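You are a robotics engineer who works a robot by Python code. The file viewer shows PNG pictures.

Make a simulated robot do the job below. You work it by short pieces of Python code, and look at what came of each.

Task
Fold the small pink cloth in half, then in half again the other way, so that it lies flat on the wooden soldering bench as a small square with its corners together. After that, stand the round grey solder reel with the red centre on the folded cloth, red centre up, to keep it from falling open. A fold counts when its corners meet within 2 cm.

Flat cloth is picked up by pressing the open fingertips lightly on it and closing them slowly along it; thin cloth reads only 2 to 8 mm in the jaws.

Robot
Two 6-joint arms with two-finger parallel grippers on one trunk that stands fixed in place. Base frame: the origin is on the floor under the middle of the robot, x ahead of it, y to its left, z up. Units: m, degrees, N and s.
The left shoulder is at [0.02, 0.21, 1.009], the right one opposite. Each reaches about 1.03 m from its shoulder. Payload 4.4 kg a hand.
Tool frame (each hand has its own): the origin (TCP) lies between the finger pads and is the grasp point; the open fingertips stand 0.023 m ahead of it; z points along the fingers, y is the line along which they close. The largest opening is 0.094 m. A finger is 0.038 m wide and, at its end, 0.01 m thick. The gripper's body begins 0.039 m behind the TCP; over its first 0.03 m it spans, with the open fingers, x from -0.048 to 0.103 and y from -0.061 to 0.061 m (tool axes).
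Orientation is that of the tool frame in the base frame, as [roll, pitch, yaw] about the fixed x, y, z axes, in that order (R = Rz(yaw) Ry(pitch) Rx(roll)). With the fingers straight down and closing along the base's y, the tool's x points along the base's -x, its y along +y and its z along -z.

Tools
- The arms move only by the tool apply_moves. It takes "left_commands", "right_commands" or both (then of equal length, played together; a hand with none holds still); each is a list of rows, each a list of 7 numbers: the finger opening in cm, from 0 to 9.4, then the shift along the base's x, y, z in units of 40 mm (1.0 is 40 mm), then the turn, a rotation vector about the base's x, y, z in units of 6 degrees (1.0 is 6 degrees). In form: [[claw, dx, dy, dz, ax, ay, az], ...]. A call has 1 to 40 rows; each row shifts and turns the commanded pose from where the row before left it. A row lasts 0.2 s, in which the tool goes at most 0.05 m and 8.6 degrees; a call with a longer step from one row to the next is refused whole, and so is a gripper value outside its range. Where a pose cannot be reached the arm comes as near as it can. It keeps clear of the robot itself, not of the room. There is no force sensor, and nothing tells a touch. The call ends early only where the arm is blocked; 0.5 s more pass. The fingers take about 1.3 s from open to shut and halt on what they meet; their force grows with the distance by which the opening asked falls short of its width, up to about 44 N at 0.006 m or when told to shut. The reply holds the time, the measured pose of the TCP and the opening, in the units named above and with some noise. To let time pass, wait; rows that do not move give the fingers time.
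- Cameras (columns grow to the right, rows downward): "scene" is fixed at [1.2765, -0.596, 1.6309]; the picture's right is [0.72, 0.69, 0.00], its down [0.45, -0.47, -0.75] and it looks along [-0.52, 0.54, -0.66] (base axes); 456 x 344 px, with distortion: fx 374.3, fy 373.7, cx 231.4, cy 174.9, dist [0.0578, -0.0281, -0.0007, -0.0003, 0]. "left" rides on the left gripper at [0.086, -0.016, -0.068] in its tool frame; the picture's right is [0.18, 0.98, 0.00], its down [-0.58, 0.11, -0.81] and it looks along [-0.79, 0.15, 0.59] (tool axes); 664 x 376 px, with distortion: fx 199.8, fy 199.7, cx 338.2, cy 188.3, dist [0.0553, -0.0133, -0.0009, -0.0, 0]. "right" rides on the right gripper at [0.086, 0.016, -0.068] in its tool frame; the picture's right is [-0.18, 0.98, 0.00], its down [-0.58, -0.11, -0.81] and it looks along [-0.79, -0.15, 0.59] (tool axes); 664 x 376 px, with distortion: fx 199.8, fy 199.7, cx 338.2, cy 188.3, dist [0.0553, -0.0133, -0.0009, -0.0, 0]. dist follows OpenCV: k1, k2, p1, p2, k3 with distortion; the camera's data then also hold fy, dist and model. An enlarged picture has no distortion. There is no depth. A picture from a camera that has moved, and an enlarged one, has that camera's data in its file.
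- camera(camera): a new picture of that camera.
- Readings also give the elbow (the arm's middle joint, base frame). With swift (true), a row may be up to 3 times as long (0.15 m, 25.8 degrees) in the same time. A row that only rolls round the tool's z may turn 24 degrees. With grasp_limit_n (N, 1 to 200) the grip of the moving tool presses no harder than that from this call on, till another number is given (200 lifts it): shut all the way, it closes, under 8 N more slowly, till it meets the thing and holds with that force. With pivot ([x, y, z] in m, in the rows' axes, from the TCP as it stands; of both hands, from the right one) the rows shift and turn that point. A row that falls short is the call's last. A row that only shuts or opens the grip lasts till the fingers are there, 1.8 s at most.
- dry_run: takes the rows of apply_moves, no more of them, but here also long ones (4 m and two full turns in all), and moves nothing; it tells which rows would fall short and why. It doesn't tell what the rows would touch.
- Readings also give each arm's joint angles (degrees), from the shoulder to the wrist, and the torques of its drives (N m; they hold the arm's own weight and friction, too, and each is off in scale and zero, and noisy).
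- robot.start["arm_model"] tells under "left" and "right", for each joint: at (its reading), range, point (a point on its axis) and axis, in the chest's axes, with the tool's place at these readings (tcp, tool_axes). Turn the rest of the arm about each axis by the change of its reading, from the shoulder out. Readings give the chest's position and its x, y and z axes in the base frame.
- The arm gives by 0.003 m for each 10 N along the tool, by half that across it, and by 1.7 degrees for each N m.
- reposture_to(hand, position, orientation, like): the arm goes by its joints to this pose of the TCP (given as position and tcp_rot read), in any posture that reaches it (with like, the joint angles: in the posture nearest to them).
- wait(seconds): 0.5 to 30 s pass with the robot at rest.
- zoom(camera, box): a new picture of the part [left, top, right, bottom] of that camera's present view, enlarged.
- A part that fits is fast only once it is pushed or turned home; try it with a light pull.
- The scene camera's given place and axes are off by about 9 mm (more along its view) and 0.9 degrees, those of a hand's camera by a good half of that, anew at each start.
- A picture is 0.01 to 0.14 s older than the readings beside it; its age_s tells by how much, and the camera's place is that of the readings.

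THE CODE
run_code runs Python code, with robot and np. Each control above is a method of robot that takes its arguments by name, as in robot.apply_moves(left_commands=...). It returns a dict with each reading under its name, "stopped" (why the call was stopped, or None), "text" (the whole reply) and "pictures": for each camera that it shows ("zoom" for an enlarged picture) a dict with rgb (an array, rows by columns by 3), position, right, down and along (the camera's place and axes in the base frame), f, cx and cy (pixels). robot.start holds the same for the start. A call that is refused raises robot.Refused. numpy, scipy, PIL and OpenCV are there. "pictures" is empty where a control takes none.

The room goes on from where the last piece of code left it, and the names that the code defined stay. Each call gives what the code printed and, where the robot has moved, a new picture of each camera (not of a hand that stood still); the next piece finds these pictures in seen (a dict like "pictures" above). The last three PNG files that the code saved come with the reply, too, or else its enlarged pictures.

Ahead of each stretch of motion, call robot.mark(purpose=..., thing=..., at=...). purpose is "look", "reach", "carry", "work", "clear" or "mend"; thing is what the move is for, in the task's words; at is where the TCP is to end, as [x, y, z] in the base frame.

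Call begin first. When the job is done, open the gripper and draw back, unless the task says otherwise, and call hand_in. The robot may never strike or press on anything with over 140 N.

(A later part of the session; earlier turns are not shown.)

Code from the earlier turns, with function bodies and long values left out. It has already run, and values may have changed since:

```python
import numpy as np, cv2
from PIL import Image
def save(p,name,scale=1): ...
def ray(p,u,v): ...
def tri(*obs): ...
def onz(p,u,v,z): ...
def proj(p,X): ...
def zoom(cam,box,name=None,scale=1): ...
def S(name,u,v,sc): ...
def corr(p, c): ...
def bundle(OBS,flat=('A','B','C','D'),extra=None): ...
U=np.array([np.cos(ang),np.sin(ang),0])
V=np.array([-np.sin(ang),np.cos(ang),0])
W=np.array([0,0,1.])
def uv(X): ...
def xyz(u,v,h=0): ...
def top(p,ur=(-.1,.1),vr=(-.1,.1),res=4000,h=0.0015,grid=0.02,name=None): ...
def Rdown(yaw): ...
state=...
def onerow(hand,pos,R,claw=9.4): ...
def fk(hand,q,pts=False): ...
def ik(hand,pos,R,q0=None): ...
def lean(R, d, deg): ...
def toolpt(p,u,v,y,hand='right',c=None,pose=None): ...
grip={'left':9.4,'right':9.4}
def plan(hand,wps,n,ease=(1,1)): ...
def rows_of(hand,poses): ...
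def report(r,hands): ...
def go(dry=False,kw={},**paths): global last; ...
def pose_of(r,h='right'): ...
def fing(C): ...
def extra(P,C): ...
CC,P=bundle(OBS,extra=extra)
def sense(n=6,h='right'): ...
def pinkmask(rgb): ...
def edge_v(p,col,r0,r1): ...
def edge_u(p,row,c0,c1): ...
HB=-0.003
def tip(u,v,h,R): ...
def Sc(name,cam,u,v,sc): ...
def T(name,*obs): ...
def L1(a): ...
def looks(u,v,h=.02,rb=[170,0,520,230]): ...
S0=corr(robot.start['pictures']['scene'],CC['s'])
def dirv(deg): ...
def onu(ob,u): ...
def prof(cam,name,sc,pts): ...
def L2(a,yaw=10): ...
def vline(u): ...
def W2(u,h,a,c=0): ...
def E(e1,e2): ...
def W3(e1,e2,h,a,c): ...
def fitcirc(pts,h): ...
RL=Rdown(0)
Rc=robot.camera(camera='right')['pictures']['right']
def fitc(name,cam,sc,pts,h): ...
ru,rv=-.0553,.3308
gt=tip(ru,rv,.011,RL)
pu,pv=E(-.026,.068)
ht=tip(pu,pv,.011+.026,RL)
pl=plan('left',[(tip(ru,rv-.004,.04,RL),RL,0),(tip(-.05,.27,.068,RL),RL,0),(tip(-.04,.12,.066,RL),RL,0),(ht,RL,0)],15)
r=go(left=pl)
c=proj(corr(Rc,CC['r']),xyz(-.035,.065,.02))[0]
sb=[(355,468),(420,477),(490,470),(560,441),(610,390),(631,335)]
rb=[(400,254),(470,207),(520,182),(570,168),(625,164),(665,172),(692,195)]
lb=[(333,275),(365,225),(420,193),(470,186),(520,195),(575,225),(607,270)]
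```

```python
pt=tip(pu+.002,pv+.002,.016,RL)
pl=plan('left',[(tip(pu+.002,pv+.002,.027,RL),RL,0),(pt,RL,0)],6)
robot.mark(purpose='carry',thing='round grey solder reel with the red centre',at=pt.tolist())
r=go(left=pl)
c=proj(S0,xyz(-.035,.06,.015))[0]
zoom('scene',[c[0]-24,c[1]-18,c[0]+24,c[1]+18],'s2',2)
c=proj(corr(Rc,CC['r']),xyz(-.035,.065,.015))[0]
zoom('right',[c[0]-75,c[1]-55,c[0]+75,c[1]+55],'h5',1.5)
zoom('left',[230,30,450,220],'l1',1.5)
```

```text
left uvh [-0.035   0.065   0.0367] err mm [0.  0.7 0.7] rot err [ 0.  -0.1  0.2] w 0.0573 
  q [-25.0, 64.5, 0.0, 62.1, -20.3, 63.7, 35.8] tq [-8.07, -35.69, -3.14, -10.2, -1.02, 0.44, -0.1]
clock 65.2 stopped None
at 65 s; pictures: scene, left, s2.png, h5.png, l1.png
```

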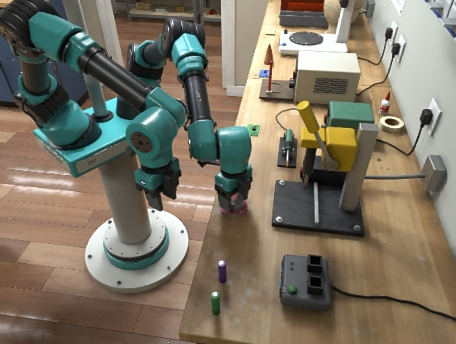

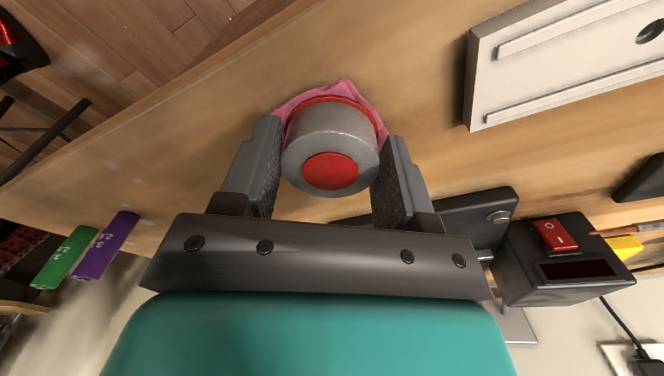

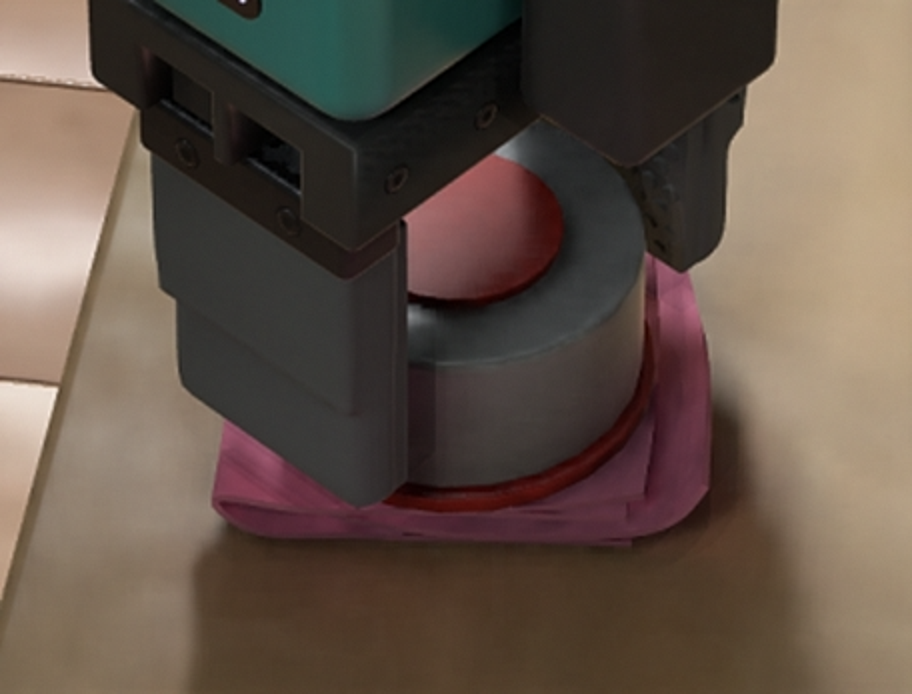

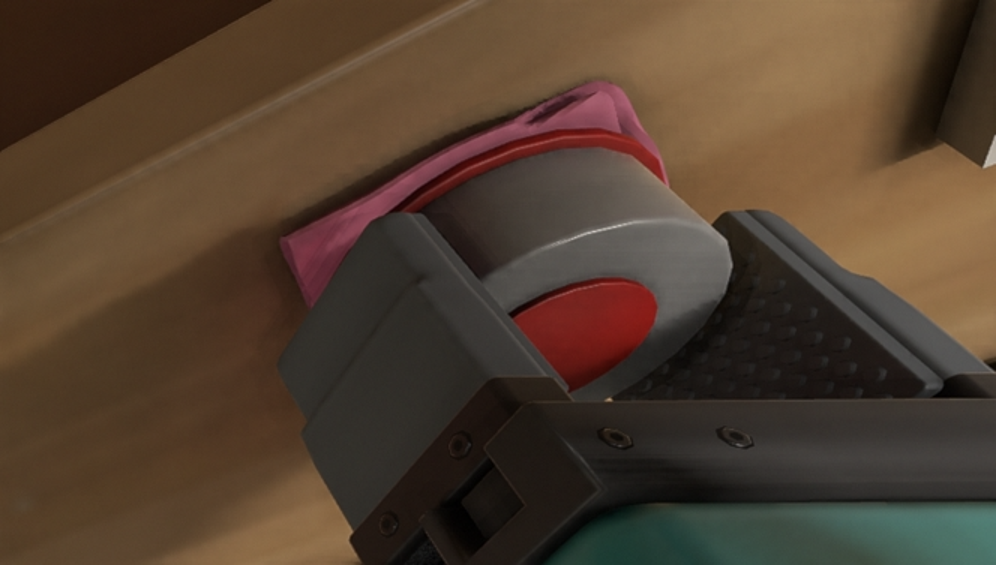

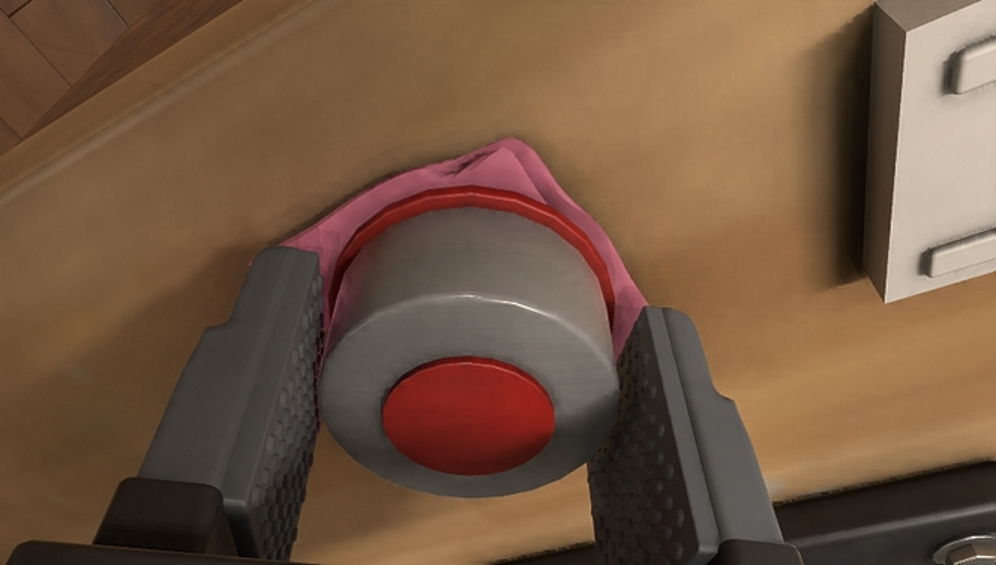

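```python
et=tip(-.12,.19,.13,RL)
st,g=state['left'],grip['left'];grip['left']=7.6
out=plan('left',[(pt+W*.03,RL,7.6),(pt+W*.065-U*.015+V*.02,RL,7.6),(et,RL,7.6)],10)
grip['left']=g
path=[(pt,RL,7.6)]+out
print([ (uv(p_+R_.apply([0,0,.023]))-[0,0,HB]).round(3).tolist() for p_,R_,c_ in path])
go(dry=True,left=path)
robot.mark(purpose='clear',thing='round grey solder reel with the red centre',at=et.tolist())
r=go(left=path)
c=proj(S0,xyz(-.035,.06,.012))[0]
zoom('scene',[c[0]-20,c[1]-15,c[0]+20,c[1]+15],'s2',2)
c=proj(corr(Rc,CC['r']),xyz(-.035,.065,.012))[0]
zoom('right',[c[0]-60,c[1]-45,c[0]+60,c[1]+45],'h5',1.5)
Lc=robot.camera(camera='left')['pictures']['left'];c=proj(corr(Lc,CC['l']),xyz(-.035,.065,.012))[0];print(c)
zoom('left',[max(0,c[0]-60),c[1]-45,c[0]+60,c[1]+45],'l1',1.5)
```

```text
[[-0.035, 0.064, 0.016], [-0.035, 0.064, 0.021], [-0.035, 0.064, 0.036], [-0.038, 0.068, 0.059], [-0.051, 0.085, 0.082], [-0.064, 0.103, 0.097], [-0.078, 0.124, 0.111], [-0.093, 0.148, 0.122], [-0.108, 0.171, 0.128], [-0.117, 0.185, 0.13], [-0.12, 0.19, 0.13]]
left_commands 11 max step 0.03103762911834188 0.0
every row is in reach
left uvh [-0.1228  0.1904  0.1506] err mm [-2.6 -1.2  0.6] rot err [ 0.  -0.2  0.2] w 0.0761 
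  q [-28.9, 39.3, 0.0, 95.1, -20.9, 57.3, 42.1] tq [-4.6, -25.44, -3.0, -10.26, -0.91, 0.51, -0.19]
clock 68.2 stopped None
[279.9315 158.4105]
at 68 s; pictures: scene, left, s2.png, h5.png, l1.png
```

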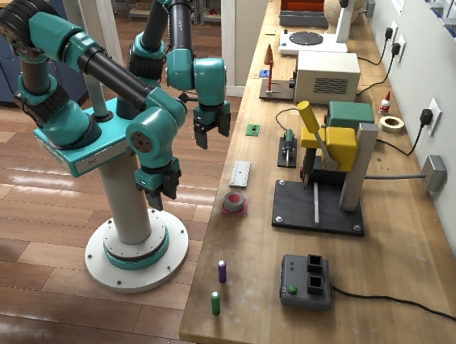

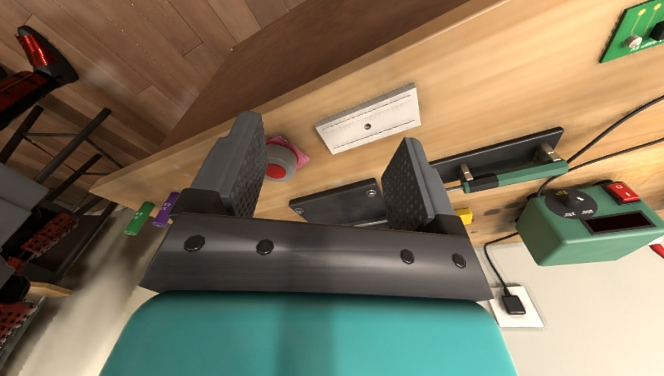

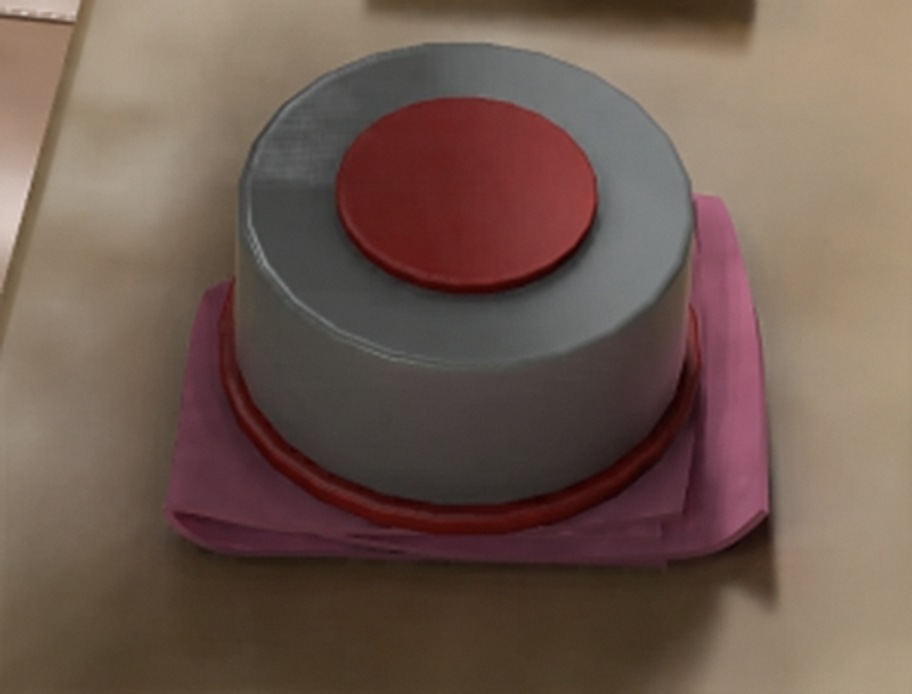

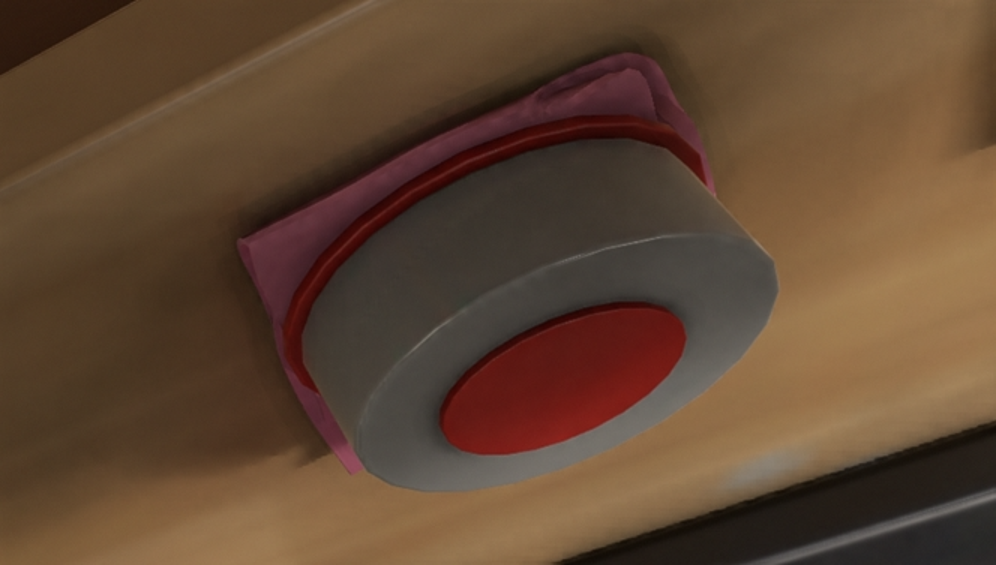

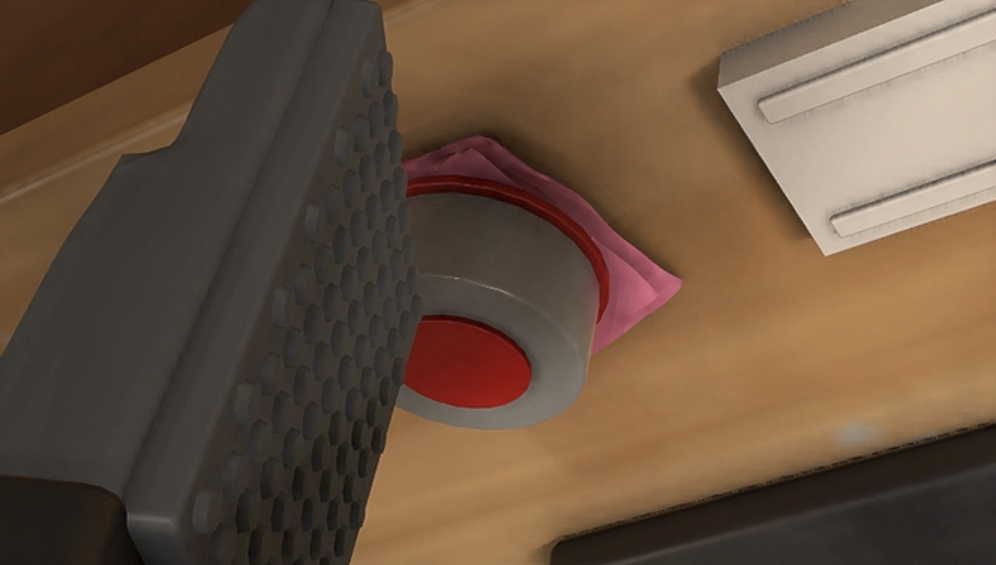

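```python
a=T('A',Sc('s2','s',767,513,2),Sc('h5','r',352,474,1.5))
pts={'A':a}
for n,(u_,v_,h) in {'D':(666,566,.003),'B':(661,536,.006),'C':(686,513,.008)}.items():
    o,d=onu(Sc('s2','s',u_,v_,2),0);pts[n]=o+d*(h-o[2])/d[2];print(n,(pts[n]*100).round(1))
import itertools
for i,j in itertools.combinations(pts,2): print(i,j,round(np.linalg.norm(pts[i]-pts[j])*100,2))
c=proj(S0,xyz(-.003,.043,.002))[0]
zoom('scene',[c[0]-10,c[1]-8,c[0]+10,c[1]+8],'s3',2)
now=robot.camera(camera='scene')['pictures']['scene']['rgb'];old=robot.start['pictures']['scene']['rgb']
Image.fromarray(np.hstack([old[20:344,170:456],now[20:344,170:456]])).resize((1430,810),Image.BICUBIC).save('cmp.png')
```

```text
A [0.7 4.3 1.1] [0.0, 0.0]
D [-0.5  4.   0.3]
B [-0.6  4.2  0.6]
C [-0.3  4.4  0.8]
A D 1.45
A B 1.37
A C 1.05
D B 0.37
D C 0.69
B C 0.41
at 68 s; pictures: s3.png, cmp.png
```

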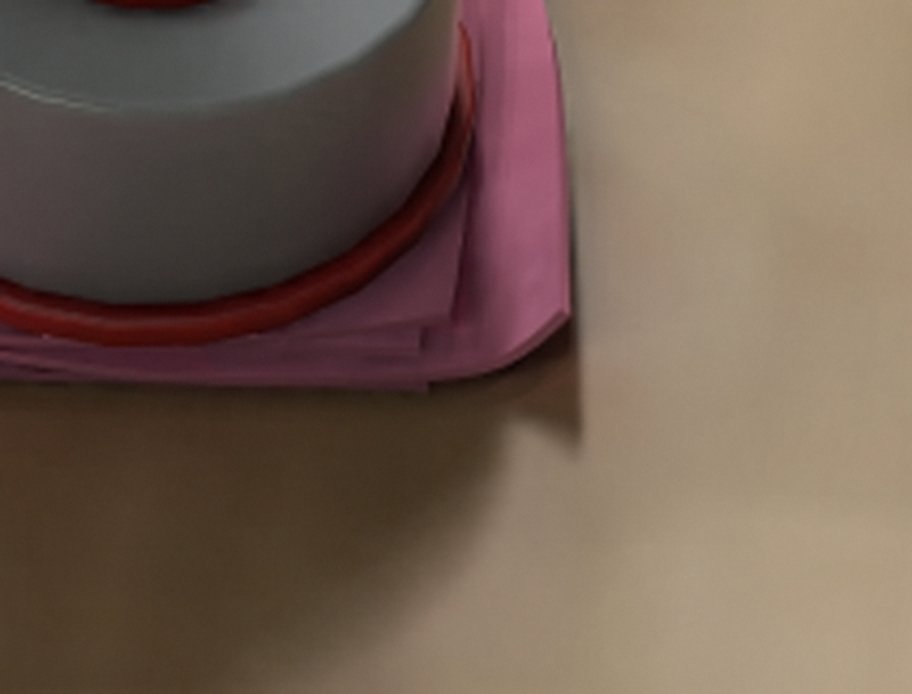

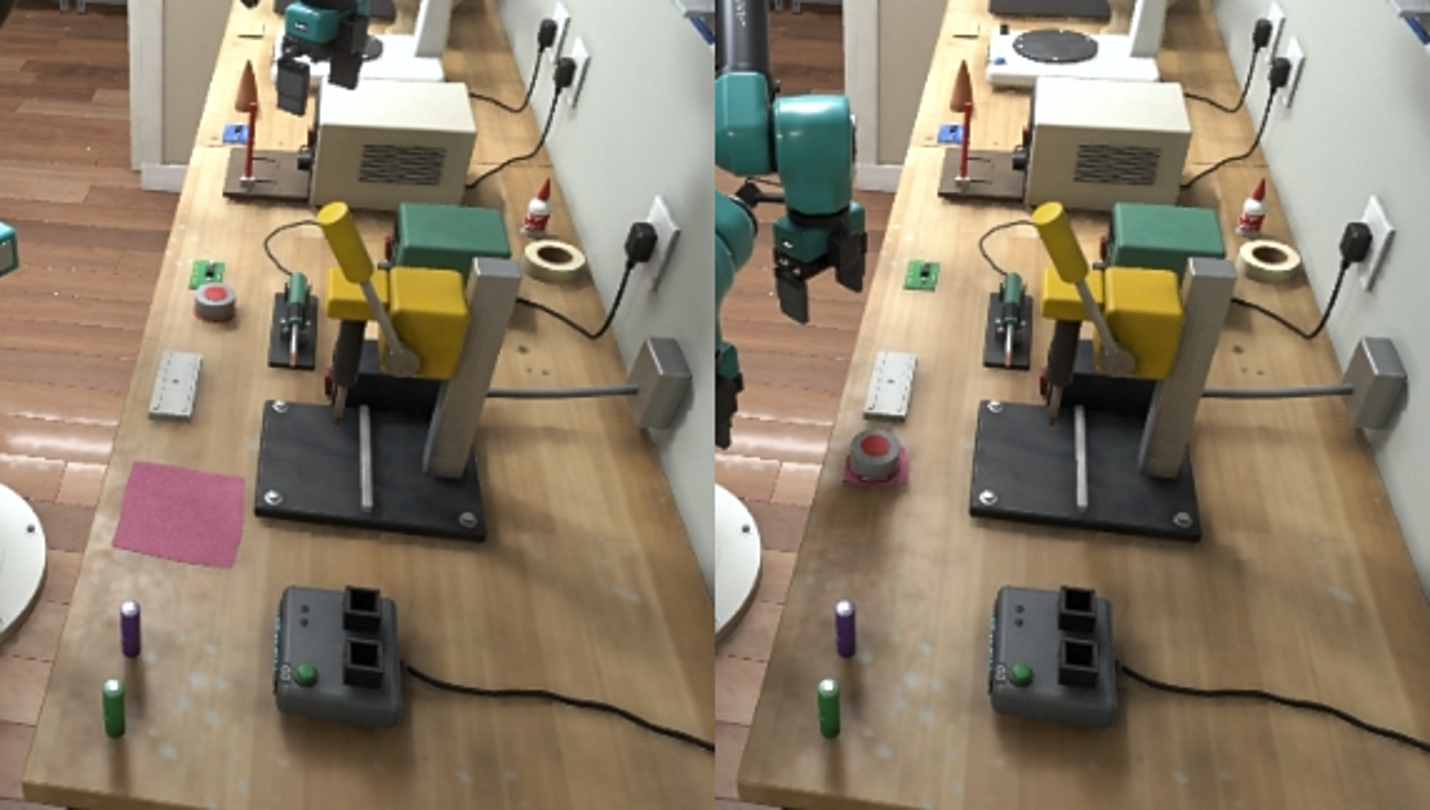

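Request:
hand_in()

```text
Handed in.
```

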